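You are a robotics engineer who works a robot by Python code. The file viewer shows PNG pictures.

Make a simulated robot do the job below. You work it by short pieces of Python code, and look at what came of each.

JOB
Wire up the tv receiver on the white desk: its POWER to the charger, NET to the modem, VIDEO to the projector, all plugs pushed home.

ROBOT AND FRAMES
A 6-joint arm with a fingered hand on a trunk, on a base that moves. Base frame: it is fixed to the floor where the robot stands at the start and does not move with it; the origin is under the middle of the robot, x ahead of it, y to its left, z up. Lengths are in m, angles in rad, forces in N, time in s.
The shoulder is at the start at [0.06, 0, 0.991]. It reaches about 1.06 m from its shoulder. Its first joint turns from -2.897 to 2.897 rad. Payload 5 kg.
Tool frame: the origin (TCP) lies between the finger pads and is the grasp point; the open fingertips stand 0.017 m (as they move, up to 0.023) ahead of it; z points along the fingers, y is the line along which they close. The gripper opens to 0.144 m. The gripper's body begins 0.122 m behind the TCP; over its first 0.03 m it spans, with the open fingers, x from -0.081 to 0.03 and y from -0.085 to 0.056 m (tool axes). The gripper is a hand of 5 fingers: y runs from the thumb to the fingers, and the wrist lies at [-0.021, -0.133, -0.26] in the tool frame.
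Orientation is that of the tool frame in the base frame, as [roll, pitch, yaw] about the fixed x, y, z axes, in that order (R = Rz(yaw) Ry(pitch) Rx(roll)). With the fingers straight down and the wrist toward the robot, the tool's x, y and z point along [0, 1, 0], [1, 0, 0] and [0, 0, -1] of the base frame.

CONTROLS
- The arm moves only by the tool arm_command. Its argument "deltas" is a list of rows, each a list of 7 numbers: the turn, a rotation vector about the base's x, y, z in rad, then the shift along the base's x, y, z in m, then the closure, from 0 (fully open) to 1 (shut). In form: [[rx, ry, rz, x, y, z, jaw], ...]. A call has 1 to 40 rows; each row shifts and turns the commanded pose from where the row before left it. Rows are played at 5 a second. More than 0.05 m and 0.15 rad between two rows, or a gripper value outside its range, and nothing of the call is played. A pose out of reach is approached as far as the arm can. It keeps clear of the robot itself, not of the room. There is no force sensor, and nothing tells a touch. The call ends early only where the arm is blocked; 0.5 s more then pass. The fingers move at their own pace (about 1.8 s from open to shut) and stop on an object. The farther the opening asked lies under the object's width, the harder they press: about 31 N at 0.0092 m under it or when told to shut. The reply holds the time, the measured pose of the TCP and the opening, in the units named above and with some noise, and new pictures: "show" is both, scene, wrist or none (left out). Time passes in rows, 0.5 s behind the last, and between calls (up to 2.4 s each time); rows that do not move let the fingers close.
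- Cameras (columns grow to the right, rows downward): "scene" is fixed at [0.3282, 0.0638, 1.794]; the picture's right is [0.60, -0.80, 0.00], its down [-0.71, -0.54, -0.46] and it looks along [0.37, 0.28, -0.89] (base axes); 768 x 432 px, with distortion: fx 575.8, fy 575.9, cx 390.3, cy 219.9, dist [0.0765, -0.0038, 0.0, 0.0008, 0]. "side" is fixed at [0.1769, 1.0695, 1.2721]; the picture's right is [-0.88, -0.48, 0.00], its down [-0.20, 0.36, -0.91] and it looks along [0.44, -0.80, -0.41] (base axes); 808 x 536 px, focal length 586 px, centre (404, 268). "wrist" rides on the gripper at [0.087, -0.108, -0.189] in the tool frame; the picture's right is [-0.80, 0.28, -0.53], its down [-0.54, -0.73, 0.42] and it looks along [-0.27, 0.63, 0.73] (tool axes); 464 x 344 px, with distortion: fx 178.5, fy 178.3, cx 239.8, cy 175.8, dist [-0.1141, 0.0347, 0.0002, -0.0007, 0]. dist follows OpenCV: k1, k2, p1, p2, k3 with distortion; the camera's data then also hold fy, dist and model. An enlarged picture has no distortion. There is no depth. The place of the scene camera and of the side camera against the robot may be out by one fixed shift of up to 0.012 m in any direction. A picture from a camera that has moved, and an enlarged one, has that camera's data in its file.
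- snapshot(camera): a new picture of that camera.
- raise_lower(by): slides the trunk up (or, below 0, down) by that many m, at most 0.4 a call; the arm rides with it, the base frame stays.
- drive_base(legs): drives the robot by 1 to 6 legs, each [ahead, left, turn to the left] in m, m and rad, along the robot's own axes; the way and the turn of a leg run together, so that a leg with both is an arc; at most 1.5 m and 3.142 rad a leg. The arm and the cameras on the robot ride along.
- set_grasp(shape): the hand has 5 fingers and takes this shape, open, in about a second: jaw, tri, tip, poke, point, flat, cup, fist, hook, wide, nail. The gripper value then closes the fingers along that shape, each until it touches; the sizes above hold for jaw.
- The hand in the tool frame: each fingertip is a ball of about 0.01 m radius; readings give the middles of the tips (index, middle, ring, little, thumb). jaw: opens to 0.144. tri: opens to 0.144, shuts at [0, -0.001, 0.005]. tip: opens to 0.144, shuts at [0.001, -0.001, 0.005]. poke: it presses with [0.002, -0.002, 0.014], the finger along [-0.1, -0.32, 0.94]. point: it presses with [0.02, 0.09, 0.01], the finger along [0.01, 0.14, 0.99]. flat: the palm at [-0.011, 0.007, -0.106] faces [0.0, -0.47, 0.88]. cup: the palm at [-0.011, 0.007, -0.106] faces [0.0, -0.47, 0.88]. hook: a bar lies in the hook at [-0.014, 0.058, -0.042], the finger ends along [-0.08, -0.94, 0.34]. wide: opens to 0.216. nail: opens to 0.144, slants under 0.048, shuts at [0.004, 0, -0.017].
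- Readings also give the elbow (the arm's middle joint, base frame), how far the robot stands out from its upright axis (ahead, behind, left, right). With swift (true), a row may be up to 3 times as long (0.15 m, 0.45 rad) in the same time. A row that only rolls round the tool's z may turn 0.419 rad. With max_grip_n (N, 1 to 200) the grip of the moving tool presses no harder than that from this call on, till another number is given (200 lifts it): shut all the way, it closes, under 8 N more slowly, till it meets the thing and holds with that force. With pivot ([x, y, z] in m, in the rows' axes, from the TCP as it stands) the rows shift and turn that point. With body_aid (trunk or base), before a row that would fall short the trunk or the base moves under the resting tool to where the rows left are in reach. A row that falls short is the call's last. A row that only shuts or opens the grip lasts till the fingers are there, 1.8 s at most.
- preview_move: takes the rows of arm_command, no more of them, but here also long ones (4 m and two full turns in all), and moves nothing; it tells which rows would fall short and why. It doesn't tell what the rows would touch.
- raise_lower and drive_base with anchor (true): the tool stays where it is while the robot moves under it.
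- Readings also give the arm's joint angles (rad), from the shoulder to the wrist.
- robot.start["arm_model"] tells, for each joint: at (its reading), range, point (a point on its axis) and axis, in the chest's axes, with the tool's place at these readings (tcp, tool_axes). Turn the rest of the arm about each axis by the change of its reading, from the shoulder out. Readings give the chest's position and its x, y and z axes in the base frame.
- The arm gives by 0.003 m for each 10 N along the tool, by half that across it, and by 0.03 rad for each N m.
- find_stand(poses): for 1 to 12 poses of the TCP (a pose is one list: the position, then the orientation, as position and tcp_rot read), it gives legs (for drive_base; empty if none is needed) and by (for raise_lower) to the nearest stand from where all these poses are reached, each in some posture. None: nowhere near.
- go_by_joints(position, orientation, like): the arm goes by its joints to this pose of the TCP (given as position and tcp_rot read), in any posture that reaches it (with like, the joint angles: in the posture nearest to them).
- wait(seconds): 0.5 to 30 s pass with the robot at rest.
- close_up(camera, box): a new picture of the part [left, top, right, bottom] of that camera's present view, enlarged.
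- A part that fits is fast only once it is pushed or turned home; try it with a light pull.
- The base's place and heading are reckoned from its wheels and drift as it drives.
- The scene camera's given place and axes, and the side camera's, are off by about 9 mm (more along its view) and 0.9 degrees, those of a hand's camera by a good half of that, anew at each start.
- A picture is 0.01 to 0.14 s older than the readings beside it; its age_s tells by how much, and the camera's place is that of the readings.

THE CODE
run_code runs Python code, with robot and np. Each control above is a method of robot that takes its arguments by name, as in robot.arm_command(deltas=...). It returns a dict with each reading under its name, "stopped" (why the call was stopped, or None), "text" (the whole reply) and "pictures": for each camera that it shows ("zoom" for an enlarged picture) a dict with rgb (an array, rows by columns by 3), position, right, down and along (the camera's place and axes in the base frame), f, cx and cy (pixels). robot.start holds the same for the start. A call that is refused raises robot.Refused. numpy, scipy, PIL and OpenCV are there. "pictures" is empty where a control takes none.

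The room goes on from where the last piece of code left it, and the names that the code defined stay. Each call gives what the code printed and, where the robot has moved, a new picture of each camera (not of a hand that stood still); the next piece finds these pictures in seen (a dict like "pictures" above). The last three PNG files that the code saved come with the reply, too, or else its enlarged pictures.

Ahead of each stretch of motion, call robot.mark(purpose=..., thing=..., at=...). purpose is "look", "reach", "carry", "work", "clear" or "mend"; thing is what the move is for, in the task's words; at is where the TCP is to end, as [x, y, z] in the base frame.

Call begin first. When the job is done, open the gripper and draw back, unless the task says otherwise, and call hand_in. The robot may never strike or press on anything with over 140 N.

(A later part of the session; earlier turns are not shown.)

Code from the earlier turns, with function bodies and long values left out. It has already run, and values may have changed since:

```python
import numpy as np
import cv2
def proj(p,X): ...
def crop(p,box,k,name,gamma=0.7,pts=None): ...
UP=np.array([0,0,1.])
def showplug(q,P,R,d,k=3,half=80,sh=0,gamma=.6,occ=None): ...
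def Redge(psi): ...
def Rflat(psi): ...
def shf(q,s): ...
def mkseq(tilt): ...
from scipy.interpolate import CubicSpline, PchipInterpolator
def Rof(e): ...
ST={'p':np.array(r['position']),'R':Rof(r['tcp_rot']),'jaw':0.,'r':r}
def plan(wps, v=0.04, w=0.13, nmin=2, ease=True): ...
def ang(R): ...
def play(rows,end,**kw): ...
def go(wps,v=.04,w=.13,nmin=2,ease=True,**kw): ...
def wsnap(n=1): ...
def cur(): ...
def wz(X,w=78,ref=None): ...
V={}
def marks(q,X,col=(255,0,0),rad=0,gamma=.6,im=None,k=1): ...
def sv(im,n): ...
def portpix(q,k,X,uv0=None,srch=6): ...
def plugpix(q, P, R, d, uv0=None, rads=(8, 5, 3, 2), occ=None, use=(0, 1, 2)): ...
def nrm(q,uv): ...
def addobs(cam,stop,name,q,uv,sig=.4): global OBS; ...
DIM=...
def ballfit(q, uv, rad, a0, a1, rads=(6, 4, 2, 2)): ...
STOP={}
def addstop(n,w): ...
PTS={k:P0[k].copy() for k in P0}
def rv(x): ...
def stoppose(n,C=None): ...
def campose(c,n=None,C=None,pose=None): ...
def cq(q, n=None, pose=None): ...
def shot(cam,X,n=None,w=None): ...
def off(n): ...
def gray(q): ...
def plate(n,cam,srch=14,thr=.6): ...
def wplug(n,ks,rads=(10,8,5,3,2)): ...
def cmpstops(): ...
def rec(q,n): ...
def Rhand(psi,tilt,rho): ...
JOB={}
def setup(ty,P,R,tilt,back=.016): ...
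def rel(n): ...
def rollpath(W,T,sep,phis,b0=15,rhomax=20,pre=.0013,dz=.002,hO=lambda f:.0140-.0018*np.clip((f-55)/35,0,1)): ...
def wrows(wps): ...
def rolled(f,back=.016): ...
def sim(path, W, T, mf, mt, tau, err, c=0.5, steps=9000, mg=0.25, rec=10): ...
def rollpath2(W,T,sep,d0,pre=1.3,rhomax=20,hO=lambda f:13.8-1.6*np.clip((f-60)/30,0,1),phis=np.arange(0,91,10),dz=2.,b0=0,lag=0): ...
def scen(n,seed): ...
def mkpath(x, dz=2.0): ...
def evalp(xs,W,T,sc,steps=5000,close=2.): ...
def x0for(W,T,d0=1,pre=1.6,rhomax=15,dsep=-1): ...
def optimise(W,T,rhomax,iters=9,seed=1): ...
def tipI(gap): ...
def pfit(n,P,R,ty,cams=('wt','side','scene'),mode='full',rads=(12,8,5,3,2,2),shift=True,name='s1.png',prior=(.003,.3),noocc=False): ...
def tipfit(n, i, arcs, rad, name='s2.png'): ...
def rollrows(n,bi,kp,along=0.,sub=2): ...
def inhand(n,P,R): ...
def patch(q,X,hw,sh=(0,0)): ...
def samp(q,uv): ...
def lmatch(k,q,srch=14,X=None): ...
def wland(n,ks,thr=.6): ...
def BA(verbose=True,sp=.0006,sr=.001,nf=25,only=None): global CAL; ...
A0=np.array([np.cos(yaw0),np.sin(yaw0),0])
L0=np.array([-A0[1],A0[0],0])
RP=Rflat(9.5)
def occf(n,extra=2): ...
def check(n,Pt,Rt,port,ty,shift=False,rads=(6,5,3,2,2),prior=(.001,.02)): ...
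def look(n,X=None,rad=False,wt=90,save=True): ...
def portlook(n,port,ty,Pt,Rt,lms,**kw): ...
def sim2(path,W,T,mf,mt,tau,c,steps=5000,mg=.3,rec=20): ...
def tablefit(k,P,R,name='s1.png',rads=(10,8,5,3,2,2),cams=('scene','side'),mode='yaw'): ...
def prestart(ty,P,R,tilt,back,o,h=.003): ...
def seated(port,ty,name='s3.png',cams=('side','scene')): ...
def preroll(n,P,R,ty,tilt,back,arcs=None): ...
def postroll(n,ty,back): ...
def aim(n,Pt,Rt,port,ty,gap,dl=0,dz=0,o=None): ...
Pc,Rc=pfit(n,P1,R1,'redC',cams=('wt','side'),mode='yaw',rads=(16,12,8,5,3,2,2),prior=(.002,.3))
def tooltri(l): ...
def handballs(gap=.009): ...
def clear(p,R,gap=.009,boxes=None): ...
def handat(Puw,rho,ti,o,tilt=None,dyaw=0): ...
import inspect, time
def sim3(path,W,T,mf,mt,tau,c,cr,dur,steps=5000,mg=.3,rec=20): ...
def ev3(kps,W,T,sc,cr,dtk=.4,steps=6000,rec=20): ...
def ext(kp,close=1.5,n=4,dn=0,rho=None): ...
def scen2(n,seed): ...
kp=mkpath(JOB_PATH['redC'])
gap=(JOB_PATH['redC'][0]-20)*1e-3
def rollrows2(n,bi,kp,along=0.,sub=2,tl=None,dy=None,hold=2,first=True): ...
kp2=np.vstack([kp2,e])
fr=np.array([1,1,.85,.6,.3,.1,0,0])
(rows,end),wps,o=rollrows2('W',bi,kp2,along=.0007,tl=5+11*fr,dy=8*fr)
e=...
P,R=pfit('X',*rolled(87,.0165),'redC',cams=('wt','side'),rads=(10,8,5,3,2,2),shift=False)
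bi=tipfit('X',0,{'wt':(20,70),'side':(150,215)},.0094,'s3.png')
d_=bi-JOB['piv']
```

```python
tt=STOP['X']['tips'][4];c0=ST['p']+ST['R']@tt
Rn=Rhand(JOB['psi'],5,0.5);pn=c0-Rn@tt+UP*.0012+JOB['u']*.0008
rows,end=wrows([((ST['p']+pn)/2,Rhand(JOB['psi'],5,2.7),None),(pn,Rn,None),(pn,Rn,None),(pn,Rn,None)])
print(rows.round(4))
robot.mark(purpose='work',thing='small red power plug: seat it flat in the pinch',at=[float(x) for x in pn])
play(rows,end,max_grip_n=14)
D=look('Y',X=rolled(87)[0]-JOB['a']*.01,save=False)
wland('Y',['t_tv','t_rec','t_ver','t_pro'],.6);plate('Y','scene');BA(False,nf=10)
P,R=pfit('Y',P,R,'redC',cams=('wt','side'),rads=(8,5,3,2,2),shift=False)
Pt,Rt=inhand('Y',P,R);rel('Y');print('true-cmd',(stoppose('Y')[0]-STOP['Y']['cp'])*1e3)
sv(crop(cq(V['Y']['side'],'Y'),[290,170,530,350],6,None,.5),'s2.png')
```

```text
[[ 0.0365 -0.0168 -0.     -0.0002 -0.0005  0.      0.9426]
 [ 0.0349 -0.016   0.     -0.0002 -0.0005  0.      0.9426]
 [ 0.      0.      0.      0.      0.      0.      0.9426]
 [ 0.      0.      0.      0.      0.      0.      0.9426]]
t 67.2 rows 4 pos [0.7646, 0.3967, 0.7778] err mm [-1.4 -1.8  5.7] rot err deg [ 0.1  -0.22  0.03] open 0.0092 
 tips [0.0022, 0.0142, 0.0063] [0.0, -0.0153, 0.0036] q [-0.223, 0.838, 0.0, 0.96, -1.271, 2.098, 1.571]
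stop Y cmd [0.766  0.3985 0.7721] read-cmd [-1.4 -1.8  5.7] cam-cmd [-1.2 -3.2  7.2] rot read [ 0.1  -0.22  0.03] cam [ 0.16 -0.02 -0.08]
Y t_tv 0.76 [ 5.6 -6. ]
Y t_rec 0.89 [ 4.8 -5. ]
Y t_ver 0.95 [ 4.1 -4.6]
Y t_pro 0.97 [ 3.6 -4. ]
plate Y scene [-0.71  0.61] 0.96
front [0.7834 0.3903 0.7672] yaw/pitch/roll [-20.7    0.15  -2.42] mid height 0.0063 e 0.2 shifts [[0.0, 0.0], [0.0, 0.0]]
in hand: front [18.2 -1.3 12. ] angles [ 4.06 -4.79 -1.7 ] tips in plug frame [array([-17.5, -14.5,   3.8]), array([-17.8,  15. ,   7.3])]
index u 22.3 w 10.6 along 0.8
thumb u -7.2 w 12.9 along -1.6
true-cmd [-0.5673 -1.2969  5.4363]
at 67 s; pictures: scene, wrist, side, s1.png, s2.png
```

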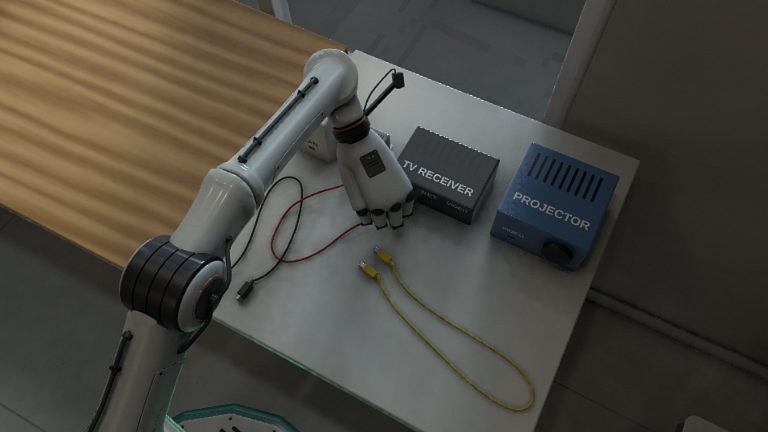

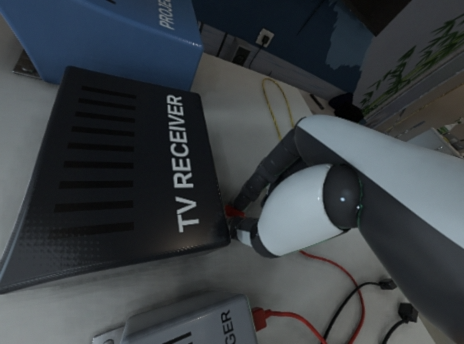

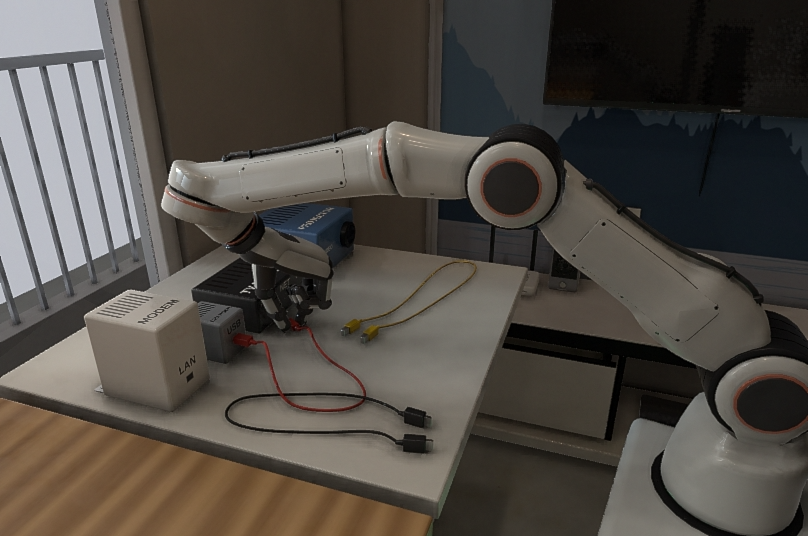

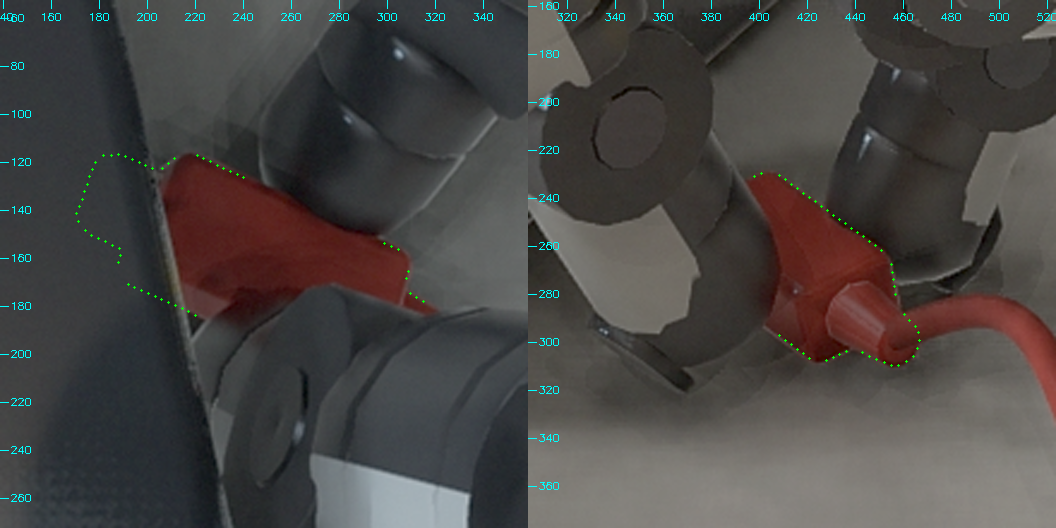

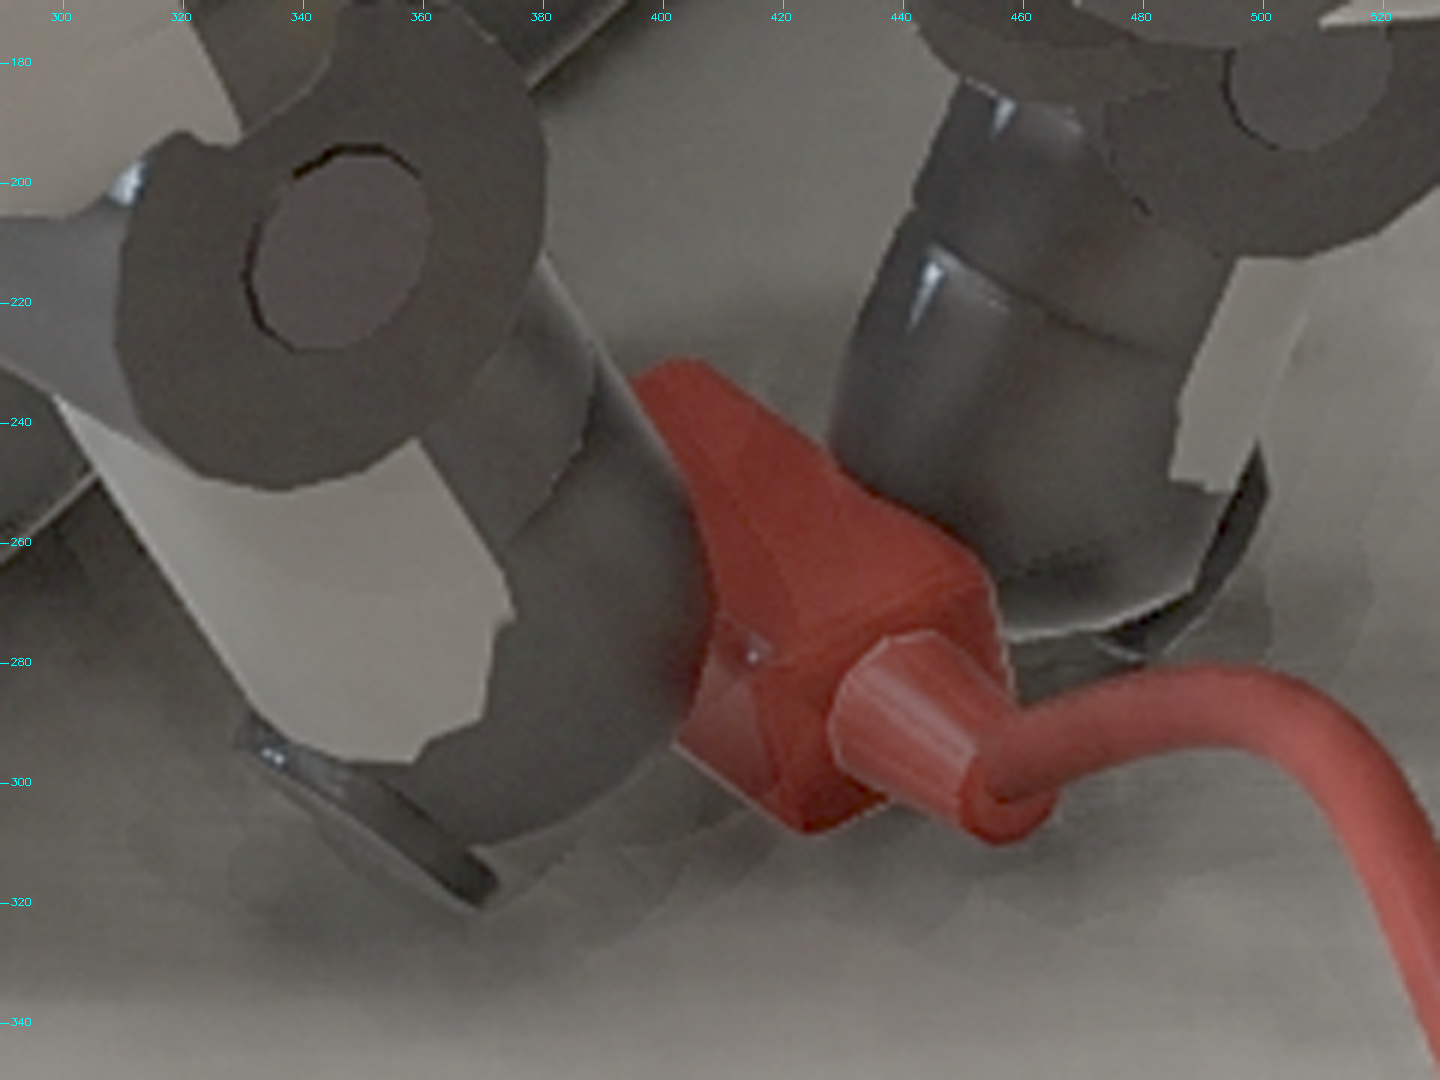

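```python
oP=np.array([-.0001,-.0017,.0008])
for g_ in (.0025,-.0067,-.0097):
    p,R=aim('Y',Pt,Rt,'pow','redC',g_,o=oP);print(g_,p,ang(R),clear(p+oP,R,.0095),clear(p+oP,rv(UP*np.radians(-6))@R,.0095),clear(p+oP,rv(-L0*np.radians(5))@R,.0095))
p1,R1=aim('Y',Pt,Rt,'pow','redC',.003,dz=.0005,o=oP)
mid=ST['p']+UP*.013
rows,end=plan([(mid,ST['R'],None),(p1,R1,None)],v=.012,w=.13);print(len(rows))
pp=ST['p'].copy();RR=ST['R'].copy()
for a in rows:
    pp=pp+a[3:6];RR=rv(a[:3])@RR;print(pp.round(4),clear(pp+oP,RR,.0095)[:2],(RP.T@(pp+oP+RR@(Pt+Rt[:,0]*.0067)-PTS['pow'])*1e3).round(1))
```

```text
0.0025 [0.7783 0.4059 0.8025] [ 5.28  4.66 -2.05] [(np.float64(12.0), 'thumbIP', 'rcv'), (np.float64(14.5), 'thumb', 'rcv'), (np.float64(15.0), 'index2', 'rcv')] [(np.float64(9.0), 'thumbIP', 'rcv'), (np.float64(12.9), 'thumb', 'rcv'), (np.float64(13.6), 'thumb2', 'rcv')] [(np.float64(14.2), 'thumb', 'rcv'), (np.float64(14.7), 'thumbIP', 'rcv'), (np.float64(16.3), 'index', 'rcv')]
-0.0067 [0.7874 0.4074 0.8025] [ 5.28  4.66 -2.05] [(np.float64(3.6), 'thumbIP', 'rcv'), (np.float64(5.3), 'thumb', 'rcv'), (np.float64(5.8), 'index2', 'rcv')] [(np.float64(1.0), 'thumbIP', 'rcv'), (np.float64(3.7), 'thumb', 'rcv'), (np.float64(4.9), 'thumb2', 'rcv')] [(np.float64(5.0), 'thumb', 'rcv'), (np.float64(6.2), 'thumbIP', 'rcv'), (np.float64(7.1), 'index', 'rcv')]
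-0.0097 [0.7903 0.4079 0.8025] [ 5.28  4.66 -2.05] [(np.float64(1.1), 'thumbIP', 'rcv'), (np.float64(2.3), 'thumb', 'rcv'), (np.float64(2.9), 'index2', 'rcv')] [(np.float64(-1.2), 'thumbIP', 'rcv'), (np.float64(0.7), 'thumb', 'rcv'), (np.float64(2.2), 'thumb2', 'rcv')] [(np.float64(2.0), 'thumb', 'rcv'), (np.float64(3.6), 'thumbIP', 'rcv'), (np.float64(4.1), 'index', 'rcv')]
9
[0.766  0.3985 0.7743] [(np.float64(8.0), 'thumb2', 'rcv'), (np.float64(8.9), 'thumbIP', 'rcv')] [-19.4 -18.7 -28. ]
[0.766  0.3985 0.7803] [(np.float64(8.9), 'thumb2', 'rcv'), (np.float64(8.9), 'thumbIP', 'rcv')] [-19.4 -18.7 -22.1]
[0.766  0.3985 0.7868] [(np.float64(9.6), 'thumbIP', 'rcv'), (np.float64(11.7), 'thumb2', 'rcv')] [-18.9 -18.  -15.6]
[0.7669 0.3991 0.7923] [(np.float64(11.5), 'thumbIP', 'rcv'), (np.float64(15.0), 'thumb2', 'rcv')] [-16.7 -15.  -10.2]
[0.7689 0.4003 0.797 ] [(np.float64(12.5), 'thumbIP', 'rcv'), (np.float64(17.3), 'thumb2', 'rcv')] [-13.7 -11.4  -5.5]
[0.7717 0.402  0.8005] [(np.float64(13.1), 'thumbIP', 'rcv'), (np.float64(17.9), 'thumb2', 'rcv')] [-10.   -7.3  -2. ]
[0.7748 0.4039 0.8024] [(np.float64(13.2), 'thumbIP', 'rcv'), (np.float64(17.1), 'thumb', 'rcv')] [-6.3 -3.4 -0.1]
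[0.7769 0.4053 0.8029] [(np.float64(12.9), 'thumbIP', 'rcv'), (np.float64(15.6), 'thumb', 'rcv')] [-3.9 -1.   0.4]
[0.7778 0.4058 0.803 ] [(np.float64(12.6), 'thumbIP', 'rcv'), (np.float64(15.0), 'thumb', 'rcv')] [-3.   0.   0.5]
at 67 s; pictures: none, as the robot has not moved
```

```python
robot.mark(purpose='carry',thing='small red plug to the receiver POWER port',at=[float(x) for x in p1])
play(rows,end,max_grip_n=7)
Pt1,Rt1,P,R=portlook('Z','pow','redC',Pt,Rt,['t_tv','t_rec','t_ver','t_chg','t_pro','t_tor'],rads=(8,6,4,3,2,2),prior=(.002,.08))
```

```text
t 69.5 rows 9 pos [0.7769, 0.4037, 0.8039] err mm [-0.9 -2.1  0.9] rot err deg [ 0.16 -0.02  0.11] open 0.0084 
 tips [0.0008, 0.0137, 0.005] [0.0, -0.0153, 0.0036] q [-0.222, 0.602, 0.0, 1.267, -1.105, 1.592, 1.428]
stop Z cmd [0.7778 0.4058 0.803 ] read-cmd [-0.9 -2.1  0.9] cam-cmd [-1.2 -2.8  1.5] rot read [ 0.16 -0.02  0.11] cam [0.07 0.05 0.06]
plate Z scene [0.73 0.82] 0.96
Z t_tv 0.89 [-0.9  1.9]
Z t_rec 0.96 [-1.1  1.6]
Z t_ver 0.98 [-0.9  1.3]
Z t_chg 0.63 [-0.4  2.8]
Z t_pro 0.97 [-0.6  0.8]
Z t_tor 0.92 [-0.6  0.7]
true-cmd (in,left,up) [-1.4 -1.8  0.8]
front [0.7955 0.4068 0.7939] yaw/pitch/roll [ 8.58  2.09 -2.49] mid height 0.0326 e 0.22 shifts [[0.0, 0.0], [0.0, 0.0]]
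in hand: front [18.1 -0.8 11.4] angles [ 3.17 -2.67 -4.33] tips in plug frame [array([-18.4, -13.9,   4.5]), array([-17.7,  14.9,   8.1])]
tip against port (in, left, up) mm [-4.16 -0.77  1.31] body front [-10.82  -0.66   1.07] angles [-0.92  2.09 -2.49]
at 70 s; pictures: scene, wrist, side, s1.png, s2.png, s3.png
```

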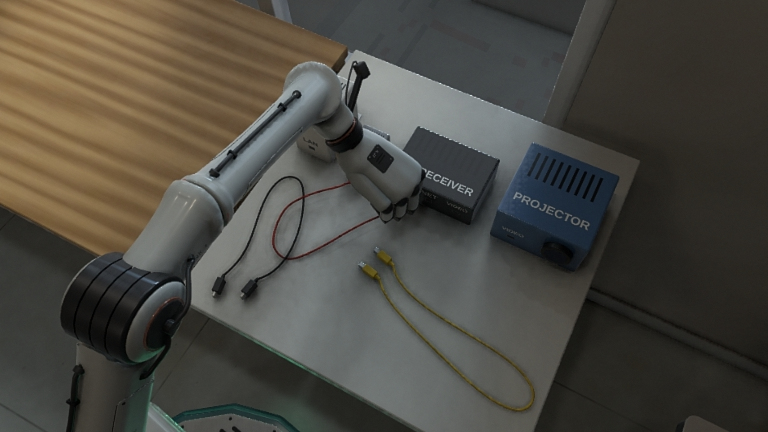

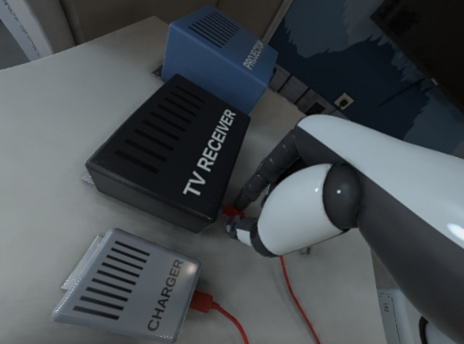

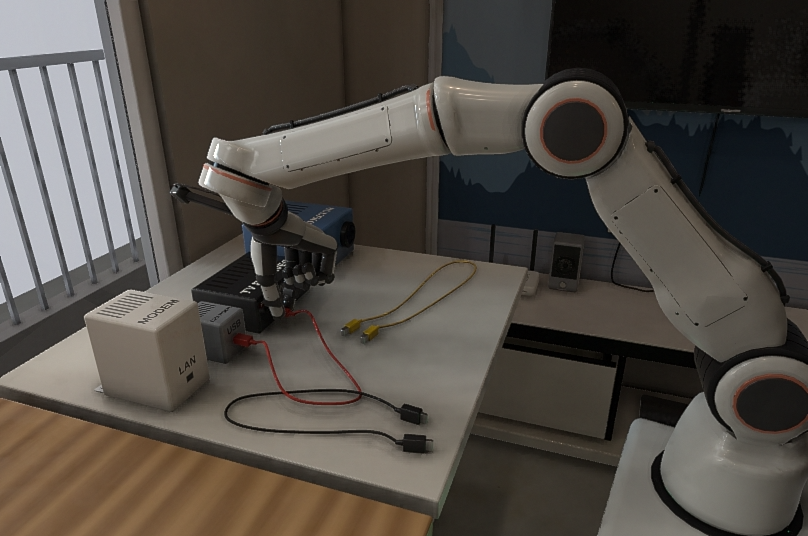

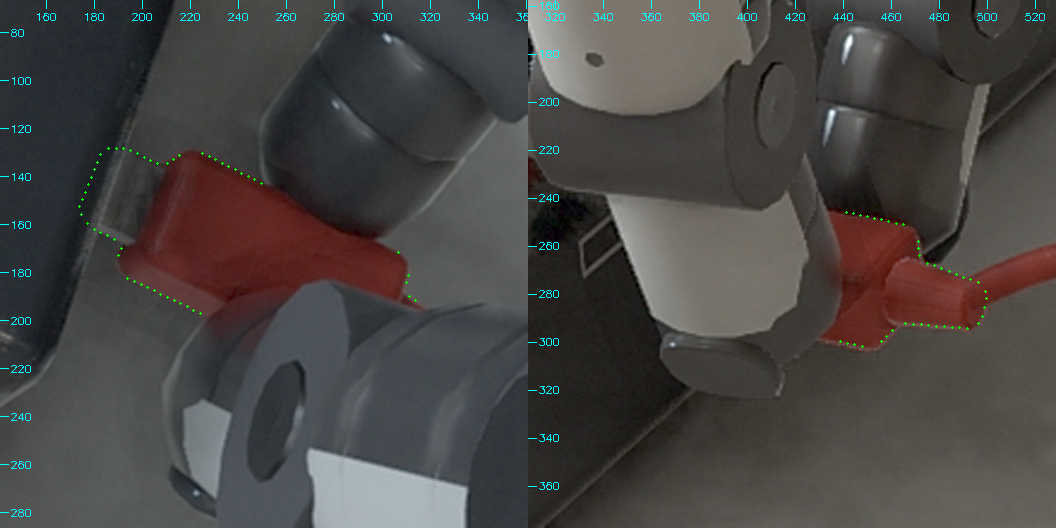

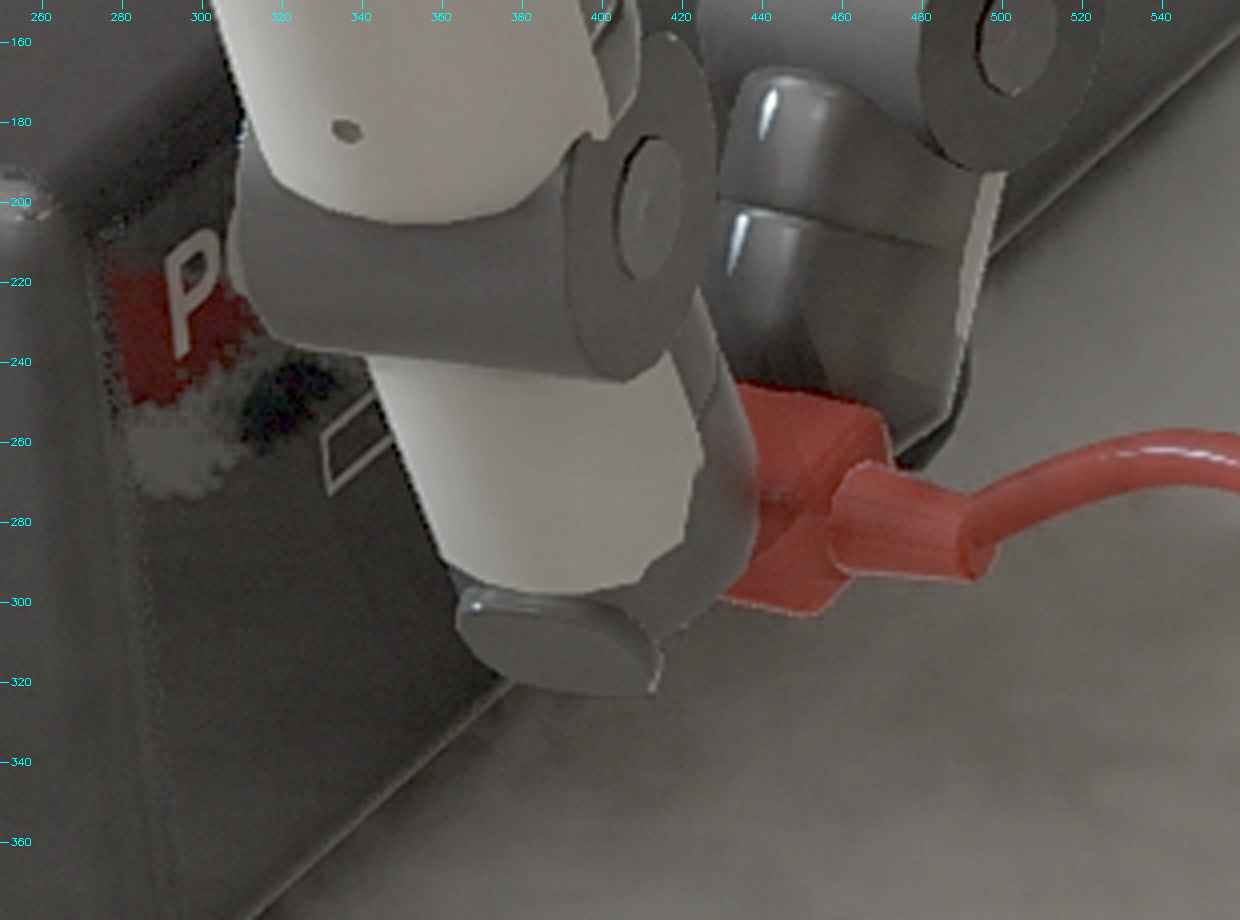

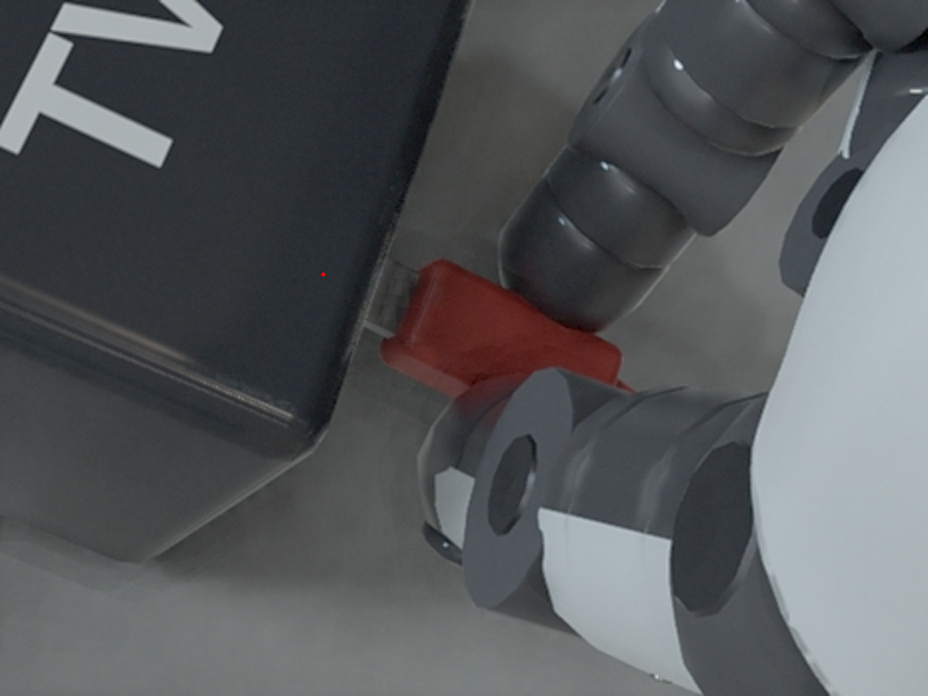

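```python
def portov(q,port,w,h,k=10,r=40,tip=None):
    c=proj(q,PTS[port])[0];bx=[int(c[0])-r,int(c[1])-r,int(c[0])+r,int(c[1])+r];im=crop(q,bx,k,None,.45)
    for pts,col in [([PTS[port]+L0*a*w/2+UP*b*h/2 for a,b in ((1,1),(1,-1),(-1,-1),(-1,1))],(0,255,0))]+([(tip,(255,0,0))] if tip is not None else []):
        uv=(proj(q,np.array(pts))-bx[:2]+.5)*k;cv2.polylines(im,[uv.round().astype(np.int32)],True,col,1)
    return im
sv(np.hstack([portov(cq(V['V']['side'],'V'),'pow',.0105,.0048,7),portov(cq(V['Z']['side'],'Z'),'pow',.0105,.0048,7),portov(cq(V['W']['scene'],'W'),'pow',.0105,.0048,7)]),'s1.png')
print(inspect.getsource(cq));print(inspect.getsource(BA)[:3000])
```

```text
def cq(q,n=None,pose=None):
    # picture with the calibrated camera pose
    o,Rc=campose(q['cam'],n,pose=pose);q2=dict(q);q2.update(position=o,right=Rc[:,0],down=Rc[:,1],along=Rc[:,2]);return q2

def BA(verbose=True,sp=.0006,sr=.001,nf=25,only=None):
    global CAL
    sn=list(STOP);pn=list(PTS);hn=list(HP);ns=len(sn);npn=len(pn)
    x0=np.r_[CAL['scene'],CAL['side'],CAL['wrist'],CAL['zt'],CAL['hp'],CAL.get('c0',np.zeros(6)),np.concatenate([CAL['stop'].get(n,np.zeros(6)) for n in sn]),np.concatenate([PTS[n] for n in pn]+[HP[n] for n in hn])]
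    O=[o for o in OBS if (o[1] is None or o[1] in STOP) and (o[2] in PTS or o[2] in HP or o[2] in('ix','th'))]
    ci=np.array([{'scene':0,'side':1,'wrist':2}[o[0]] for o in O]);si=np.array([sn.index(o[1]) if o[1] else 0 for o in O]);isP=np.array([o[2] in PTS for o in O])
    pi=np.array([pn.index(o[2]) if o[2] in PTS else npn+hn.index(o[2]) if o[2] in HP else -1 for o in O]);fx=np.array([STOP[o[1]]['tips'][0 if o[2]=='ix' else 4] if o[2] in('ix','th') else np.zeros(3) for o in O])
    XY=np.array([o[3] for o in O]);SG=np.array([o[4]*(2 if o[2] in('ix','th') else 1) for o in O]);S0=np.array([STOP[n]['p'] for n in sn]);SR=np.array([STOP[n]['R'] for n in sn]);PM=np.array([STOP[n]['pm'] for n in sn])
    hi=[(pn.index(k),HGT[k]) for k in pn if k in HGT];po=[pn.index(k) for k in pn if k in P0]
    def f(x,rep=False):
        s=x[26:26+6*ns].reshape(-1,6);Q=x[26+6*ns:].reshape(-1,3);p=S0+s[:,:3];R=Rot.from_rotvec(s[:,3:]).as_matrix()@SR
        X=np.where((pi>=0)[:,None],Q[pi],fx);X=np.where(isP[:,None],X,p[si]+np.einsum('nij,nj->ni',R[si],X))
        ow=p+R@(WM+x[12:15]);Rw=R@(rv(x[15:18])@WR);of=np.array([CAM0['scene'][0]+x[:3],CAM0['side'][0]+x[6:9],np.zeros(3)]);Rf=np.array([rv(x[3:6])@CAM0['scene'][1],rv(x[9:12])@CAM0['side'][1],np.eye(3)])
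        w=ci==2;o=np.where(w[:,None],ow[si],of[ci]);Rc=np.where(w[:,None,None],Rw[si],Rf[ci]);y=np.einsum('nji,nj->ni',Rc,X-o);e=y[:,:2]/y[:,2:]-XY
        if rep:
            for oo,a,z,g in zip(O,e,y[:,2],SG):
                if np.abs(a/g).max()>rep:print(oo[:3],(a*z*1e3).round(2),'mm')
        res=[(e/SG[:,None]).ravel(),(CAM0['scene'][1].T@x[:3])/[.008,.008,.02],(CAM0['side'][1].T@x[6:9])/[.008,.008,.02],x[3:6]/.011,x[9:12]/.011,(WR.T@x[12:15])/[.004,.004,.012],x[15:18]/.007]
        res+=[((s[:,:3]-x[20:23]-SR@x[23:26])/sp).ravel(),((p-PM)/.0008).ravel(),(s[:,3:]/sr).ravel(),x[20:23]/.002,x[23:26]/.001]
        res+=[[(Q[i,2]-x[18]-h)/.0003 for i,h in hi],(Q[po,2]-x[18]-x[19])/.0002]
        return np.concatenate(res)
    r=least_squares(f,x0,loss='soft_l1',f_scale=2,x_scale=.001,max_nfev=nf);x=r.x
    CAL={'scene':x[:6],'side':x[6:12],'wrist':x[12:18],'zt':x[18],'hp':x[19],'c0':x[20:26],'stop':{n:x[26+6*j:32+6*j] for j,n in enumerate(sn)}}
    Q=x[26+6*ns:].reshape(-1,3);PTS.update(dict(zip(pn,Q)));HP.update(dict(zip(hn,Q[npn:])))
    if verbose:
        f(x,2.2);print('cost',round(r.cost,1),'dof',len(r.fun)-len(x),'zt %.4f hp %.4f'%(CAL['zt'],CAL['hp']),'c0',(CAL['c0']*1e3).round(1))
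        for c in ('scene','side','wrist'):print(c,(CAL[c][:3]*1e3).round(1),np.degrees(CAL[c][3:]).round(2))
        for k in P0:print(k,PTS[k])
at 70 s; pictures: s1.png
```

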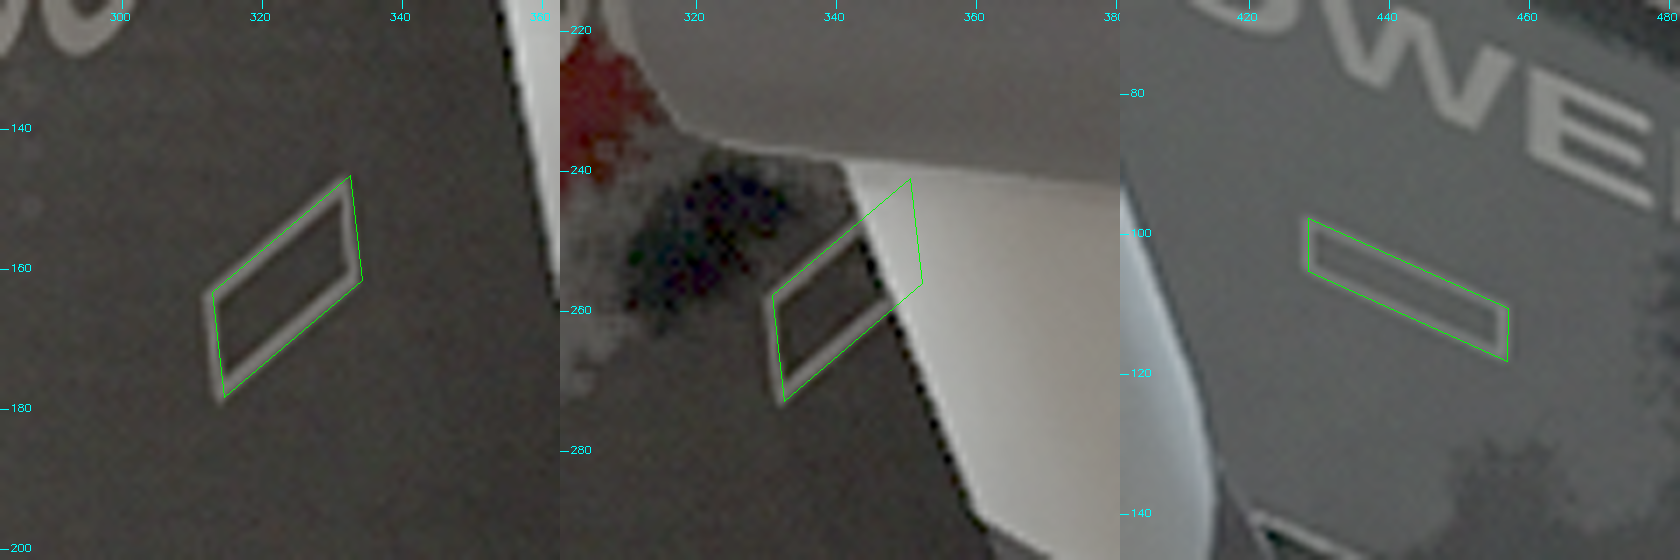

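```python
for n in STOP:
    p,R=stoppose(n);s=STOP[n]
    print(n,'cmd',(RP.T@(s['cp']-PTS['pow'])*1e3).round(1),'true-cmd',(RP.T@(p-s['cp'])*1e3).round(1),'read-cmd',(RP.T@(s['pm']-s['cp'])*1e3).round(1),'cam-cmd',(RP.T@(s['pc']-s['cp'])*1e3).round(1),ang(s['cR']))
```

```text
A cmd [-286.9  140.1   72.1] true-cmd [ 0.9  1.3 -1.2] read-cmd [ 0.7  0.4 -0.9] cam-cmd [ 0.7 -0.5  1.5] [0. 0. 0.]
B cmd [-250.1  -58.    28.5] true-cmd [1.4 0.8 0.1] read-cmd [ 1.1  0.  -0.2] cam-cmd [ 0.8 -0.8  1.5] [-86.4  15.    0. ]
C cmd [-245.8  -53.1  -11.9] true-cmd [-0.2  0.9  0.6] read-cmd [-0.3  0.7  0.7] cam-cmd [-0.9 -0.8  0.7] [-86.4  15.    0. ]
D cmd [-225.6  -55.1   -4.1] true-cmd [0.7 0.2 0.5] read-cmd [1.  0.4 0.7] cam-cmd [-0.6 -0.9  0.6] [-86.4  15.    0. ]
E cmd [-209.7  -56.8   -6.1] true-cmd [0.1 0.5 0.9] read-cmd [-0.7  0.7  1.6] cam-cmd [-0.8 -0.8  1.6] [-86.4  15.    0. ]
F cmd [-235.2  -53.6  -17.8] true-cmd [0.1 0.6 2.6] read-cmd [0.5 0.4 2.3] cam-cmd [-0.6 -1.5  2.6] [-86.88  15.     0.  ]
G2 cmd [-231.7  -50.8   -6.8] true-cmd [-0.2 -0.6  0.4] read-cmd [0.1 0.4 0.5] cam-cmd [-0.2 -1.   0.7] [-72.74   8.71  15.69]
H cmd [-241.2  -52.1  -12.2] true-cmd [-0.9 -1.1  0.5] read-cmd [-1.  -0.4 -0.5] cam-cmd [-1.3 -1.6  1.4] [-71.81   8.4    8.88]
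I cmd [-247.9  -52.7  -16.6] true-cmd [-0.7 -0.5  0.8] read-cmd [-0.2  0.1  0.4] cam-cmd [-1.5 -2.9  2.6] [-73.13   8.5    0.  ]
J cmd [-234.   -51.8   -4.3] true-cmd [-0.9 -1.3  0.7] read-cmd [-1.2 -1.5  0.6] cam-cmd [-1.7 -3.3  1.4] [-75.04   8.75  13.5 ]
K cmd [-260.1  -51.7  -17.2] true-cmd [-0.4 -0.6  1.6] read-cmd [-0.  -0.1  0.9] cam-cmd [-1.6 -2.3  1.8] [-78.23   9.     0.38]
L cmd [-120.1   76.7   22.1] true-cmd [-1.2 -1.4  0.2] read-cmd [-1.2 -1.2  0.3] cam-cmd [-0.8 -3.6  1.6] [-15.   9.   0.]
M cmd [-32.4  97.4  10.6] true-cmd [-0.6 -1.5  0.2] read-cmd [-0.7 -1.6  0.8] cam-cmd [-0.3 -3.3  0.8] [10.56 10.19 -5.12]
N cmd [-24.6  97.2  10. ] true-cmd [-1.3 -1.9  0.5] read-cmd [-1.4 -1.   1.3] cam-cmd [-2.  -3.3  1.1] [ 9.1  10.11 -5.57]
O cmd [-15.1  97.4  10. ] true-cmd [-4.1 -3.6  0.7] read-cmd [-4.6 -3.4  0.8] cam-cmd [-4.  -4.7  2. ] [ 9.1  10.11 -5.57]
P cmd [-15.6  98.2  10. ] true-cmd [-3.6 -1.4  1.1] read-cmd [-3.2 -1.6  1. ] cam-cmd [-3.5 -1.3  1.4] [ 0.1  10.11 -5.57]
Q cmd [-12.6  98.2   9.5] true-cmd [-5.  -0.9  1.7] read-cmd [-4.7 -0.   1.7] cam-cmd [-5.  -0.4  0.1] [-1.4  10.11 -5.57]
R cmd [-9.6 98.2  9.2] true-cmd [-5.6 -1.   1.7] read-cmd [-6.2 -1.5  2.1] cam-cmd [-5.4 -3.   1.6] [-1.4  10.11 -5.57]
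S cmd [-17.9  98.2  10.5] true-cmd [ 1.5 -3.1  2.9] read-cmd [ 2.3 -3.9  2.3] cam-cmd [ 0.3 -3.9  3. ] [ 4.6  10.11 -5.57]
T cmd [-287.9  -45.5   -4. ] true-cmd [-1.2 -1.4  1. ] read-cmd [-0.1 -0.8  0.7] cam-cmd [-1.1 -2.   2.6] [-86.29   4.92  10.27]
U cmd [-308.9  -42.3  -17.8] true-cmd [-0.2 -1.5  2. ] read-cmd [-1.3 -2.8  1.7] cam-cmd [-1.1 -3.   2.3] [-87.01   5.     0.77]
V cmd [-32.7  -0.3  10. ] true-cmd [-0.2 -2.3  0.9] read-cmd [ 0.1 -2.2  0.6] cam-cmd [-0.5 -3.4  1.9] [  6.4    4.73 -13.85]
W cmd [-32.   17.4  -5.3] true-cmd [-0.4 -1.5  1.1] read-cmd [ 0.1 -1.8  1.3] cam-cmd [-1.1 -2.5  2.5] [-13.88  15.74  10.27]
X cmd [-40.7  -3.  -20.8] true-cmd [ 0.3 -0.3  6.7] read-cmd [-0.  -0.5  6.7] cam-cmd [-0.5 -1.1  6.8] [-24.25   4.98   5.  ]
Y cmd [-41.4  -4.  -20.8] true-cmd [-0.8 -1.2  5.4] read-cmd [-1.6 -1.5  5.7] cam-cmd [-1.7 -2.9  7.2] [-24.65   5.     0.5 ]
Z cmd [-28.5   1.3  10.1] true-cmd [-1.4 -1.8  0.8] read-cmd [-1.2 -1.9  0.9] cam-cmd [-1.6 -2.6  1.5] [ 5.28  4.66 -2.05]
at 70 s; pictures: none, as the robot has not moved
```

```python
def aim2(n,Pt,Rt,port,ty,gap,dl=0,dz=0,pitch=0,yaw=0,o=None):
    # tongue tip at the given place, plug turned by pitch (tip up) and yaw against the port's axis
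    p,R=stoppose(n);dR=R@STOP[n]['cR'].T;o=p-STOP[n]['cp'] if o is None else o
    Rp=rv(UP*np.radians(yaw))@rv(-L0*np.radians(pitch))@RP;Rh=Rp@Rt.T;P=PTS[port]-A0*gap+L0*dl+UP*dz-Rp[:,0]*DIM[ty][3]
    return P-Rh@Pt-o,dR.T@Rh
w_=[(*aim2('Z',Pt1,Rt1,'pow','redC',g_,dz=.0002,pitch=1),None) for g_ in (.0028,.0012,-.0002,-.0014)]
rows,end=wrows(w_);print(rows.round(4),ang(end[1]))
robot.mark(purpose='work',thing='small red plug into POWER',at=[float(x) for x in end[0]])
play(rows,end,max_grip_n=7)
Pt2,Rt2,P,R=portlook('AA','pow','redC',Pt1,Rt1,['t_tv','t_rec','t_ver','t_chg','t_pro','t_tor'],rads=(6,4,3,2,2),prior=(.002,.08))
```

```text
[[ 0.04    0.0255  0.0172  0.0015  0.0002 -0.0006  0.9426]
 [ 0.      0.      0.      0.0016  0.0003  0.      0.9426]
 [ 0.      0.      0.      0.0014  0.0002  0.      0.9426]
 [ 0.      0.      0.      0.0012  0.0002  0.      0.9426]] [ 6.1   3.43 -4.48]
t 70.9 rows 4 pos [0.7824, 0.4047, 0.8037] err mm [-1.1 -1.9  1.4] rot err deg [-0.05  0.1   0.03] open 0.0082 
 tips [0.0008, 0.0137, 0.005] [-0.0007, -0.0159, 0.0041] q [-0.201, 0.625, 0.0, 1.218, -1.065, 1.602, 1.358]
stop AA cmd [0.7835 0.4066 0.8023] read-cmd [-1.1 -1.9  1.4] cam-cmd [-0.3 -4.2  1.3] rot read [-0.05  0.1   0.03] cam [0.03 0.05 0.01]
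plate AA scene [-4.29  0.39] 0.95
AA t_tv 0.88 [-2.8 -4.7]
AA t_rec 0.96 [-2.7 -3. ]
AA t_ver 0.98 [-2.5 -2.2]
AA t_chg 0.62 [-2.4 -7.8]
AA t_pro 0.98 [-2.2 -0.7]
AA t_tor 0.93 [-2.1  0.1]
true-cmd (in,left,up) [-1.5 -2.2  1. ]
front [0.7998 0.4085 0.7934] yaw/pitch/roll [12.33  2.26 -1.27] mid height 0.0321 e 0.21 shifts [[0.0, 0.0], [0.0, 0.0]]
in hand: front [17.3 -1.5 11.1] angles [ 6.11 -1.6  -5.35] tips in plug frame [array([-18.2, -13.9,   4.3]), array([-16.5,  15.5,   8. ])]
tip against port (in, left, up) mm [0.32 0.66 0.85] body front [-6.33  0.33  0.58] angles [ 2.83  2.26 -1.27]
at 71 s; pictures: scene, wrist, side, s1.png, s2.png, s3.png
```

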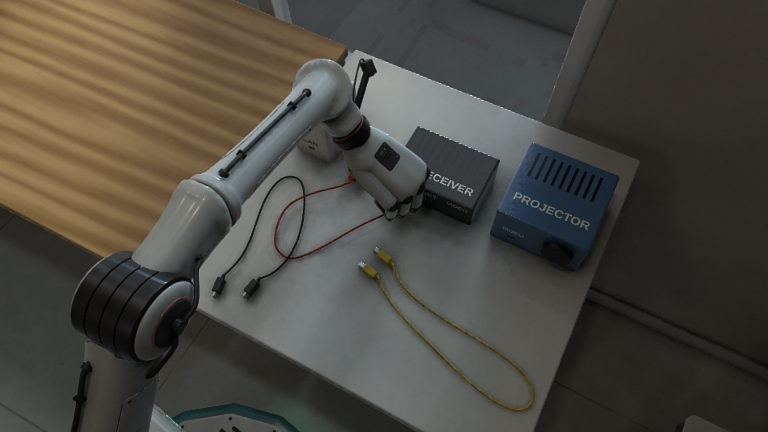

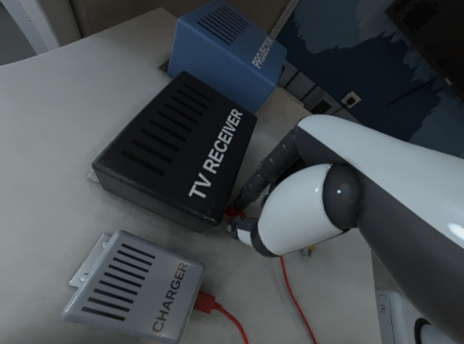

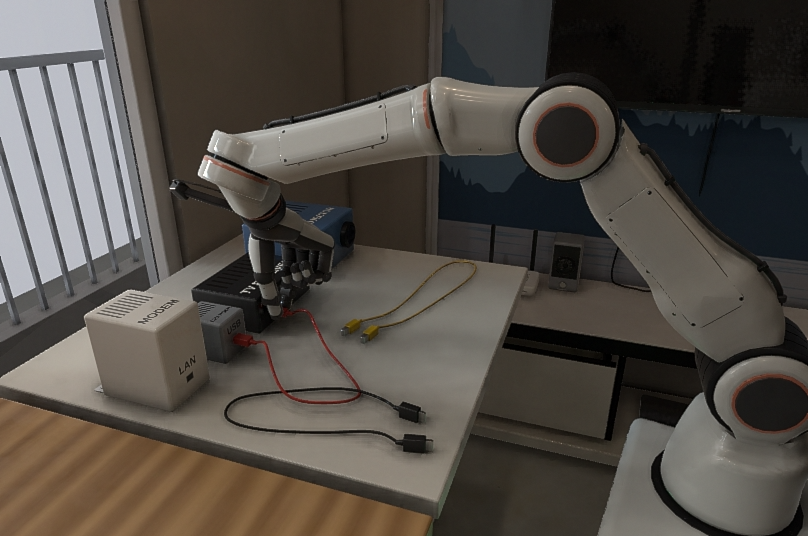

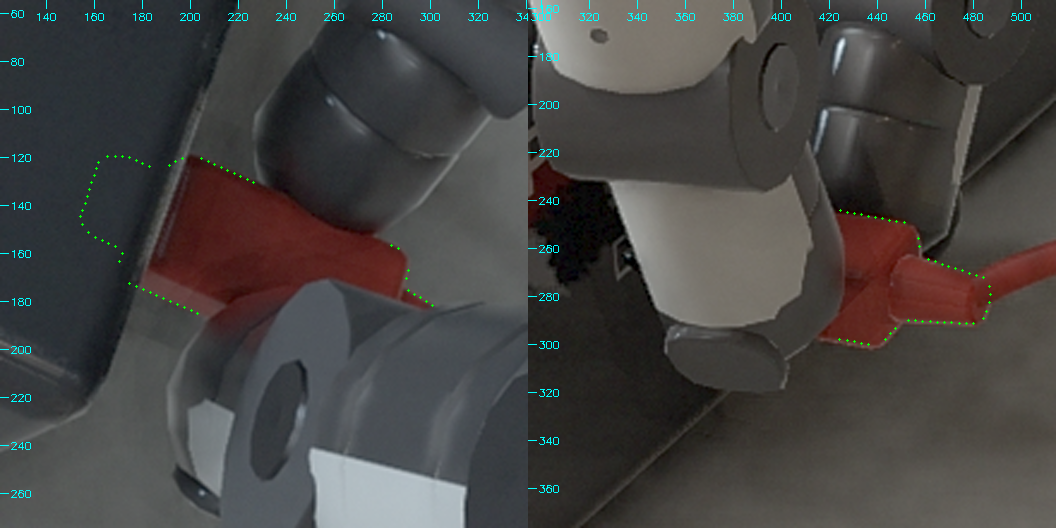

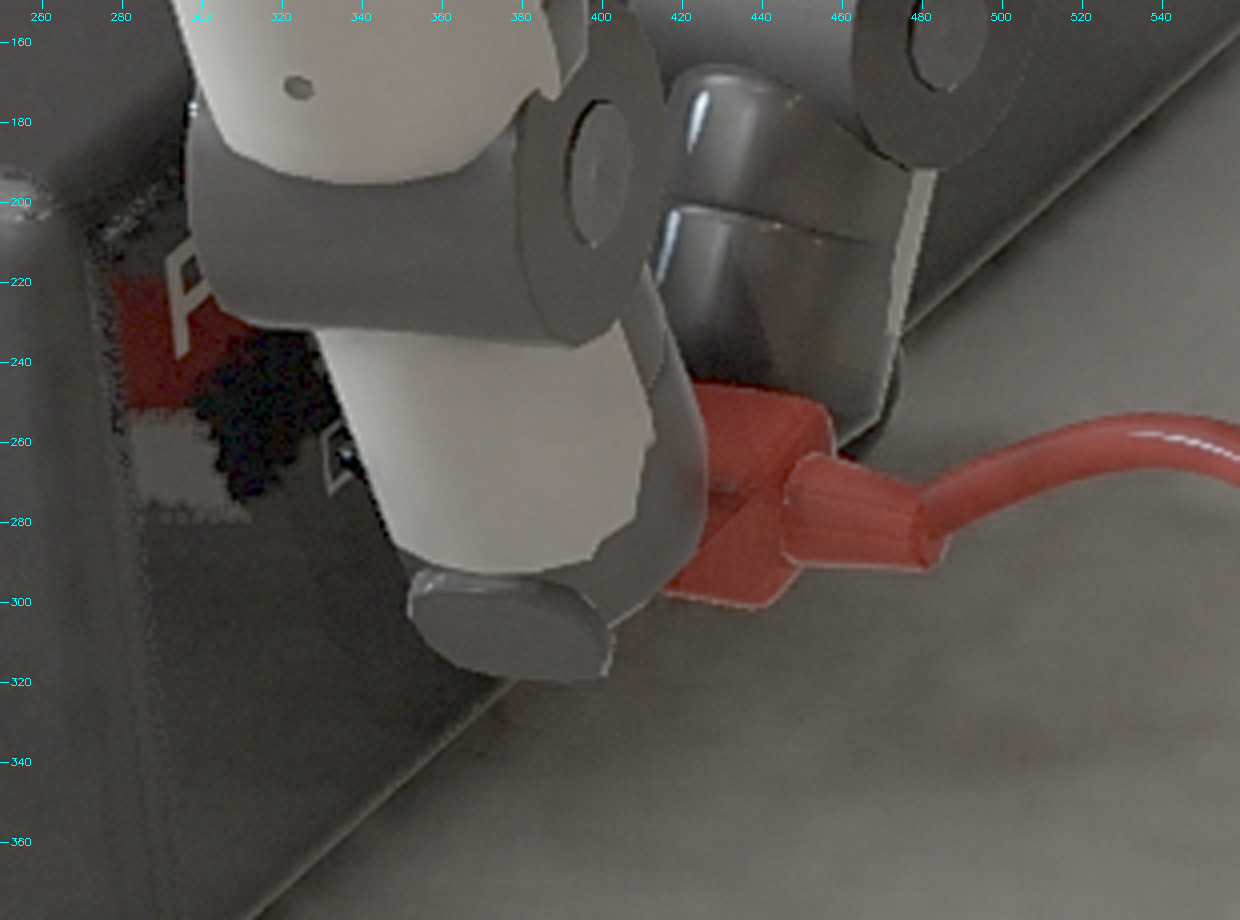

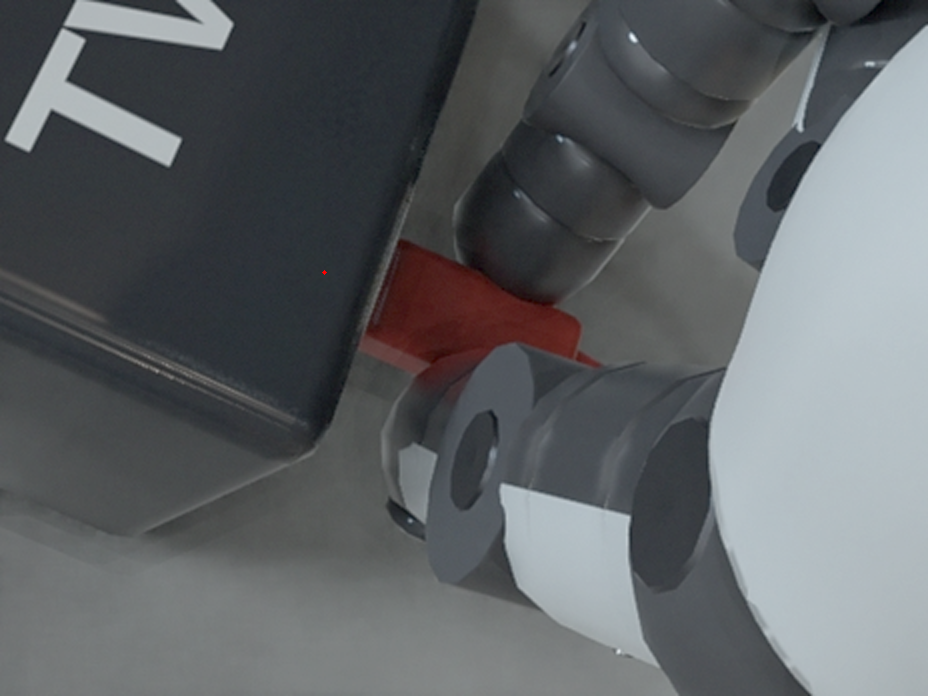

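```python
qs=[shot('side',PTS['pow']-A0*.02) for i in range(4)]
q=dict(qs[0]);q['rgb']=np.mean([x['rgb'] for x in qs],0).astype(np.uint8)
l,w,t=DIM['redC'][3:6];c=min(.0015,t*.3)
tip=[P+R@np.array([l,a*(w/2-c),b*(t/2-c)]) for a,b in ((1,1),(1,-1),(-1,-1),(-1,1))]
tip2=[P+R@np.array([x,w/2,b*t/2]) for x,b in ((l-.002,1),(l-.002,-1),(0,-1),(0,1))]
c_=proj(q,PTS['pow'])[0];bx=[int(c_[0])-24,int(c_[1])-24,int(c_[0])+24,int(c_[1])+24]
sv(np.hstack([crop(q,bx,14,None,.45),portov(q,'pow',.0105,.0048,14,24,tip),portov(q,'pow',.0105,.0048,14,24,tip2)]),'s1.png')
sv(marks(V['AA']['scene'],PTS['pow'],k=1.5),'s2.png')
```

```text
at 71 s; pictures: s2.png
```

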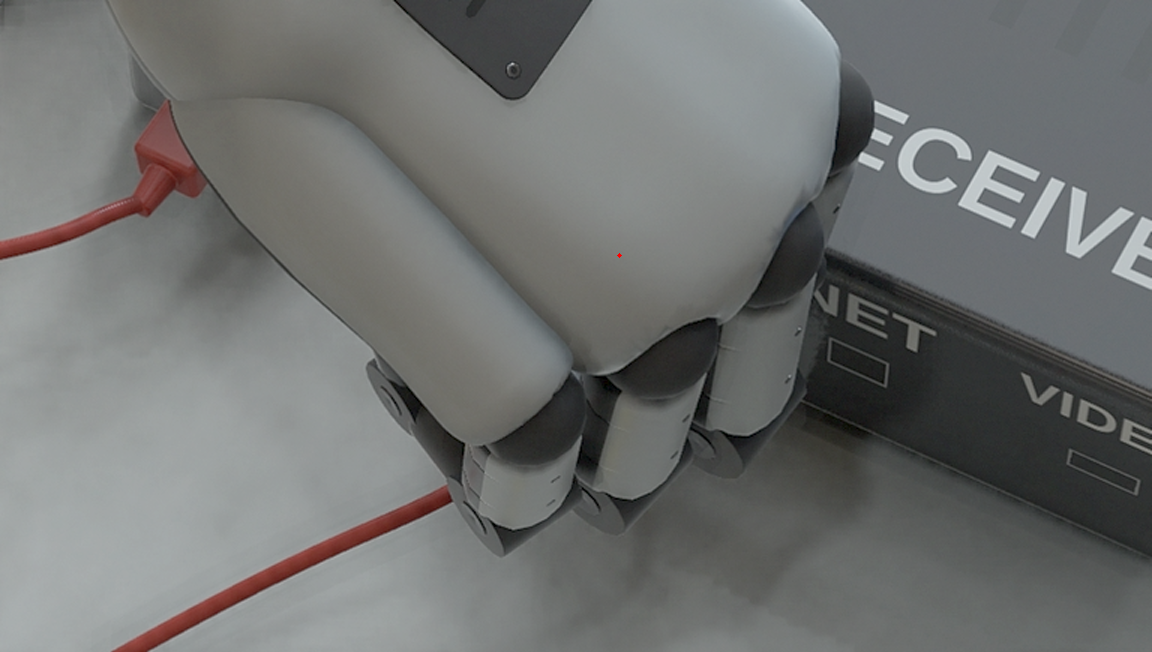

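View s1.png

```text
The path s1.png is not an absolute path, it should start with `/`. Maybe you meant /s1.png?
```

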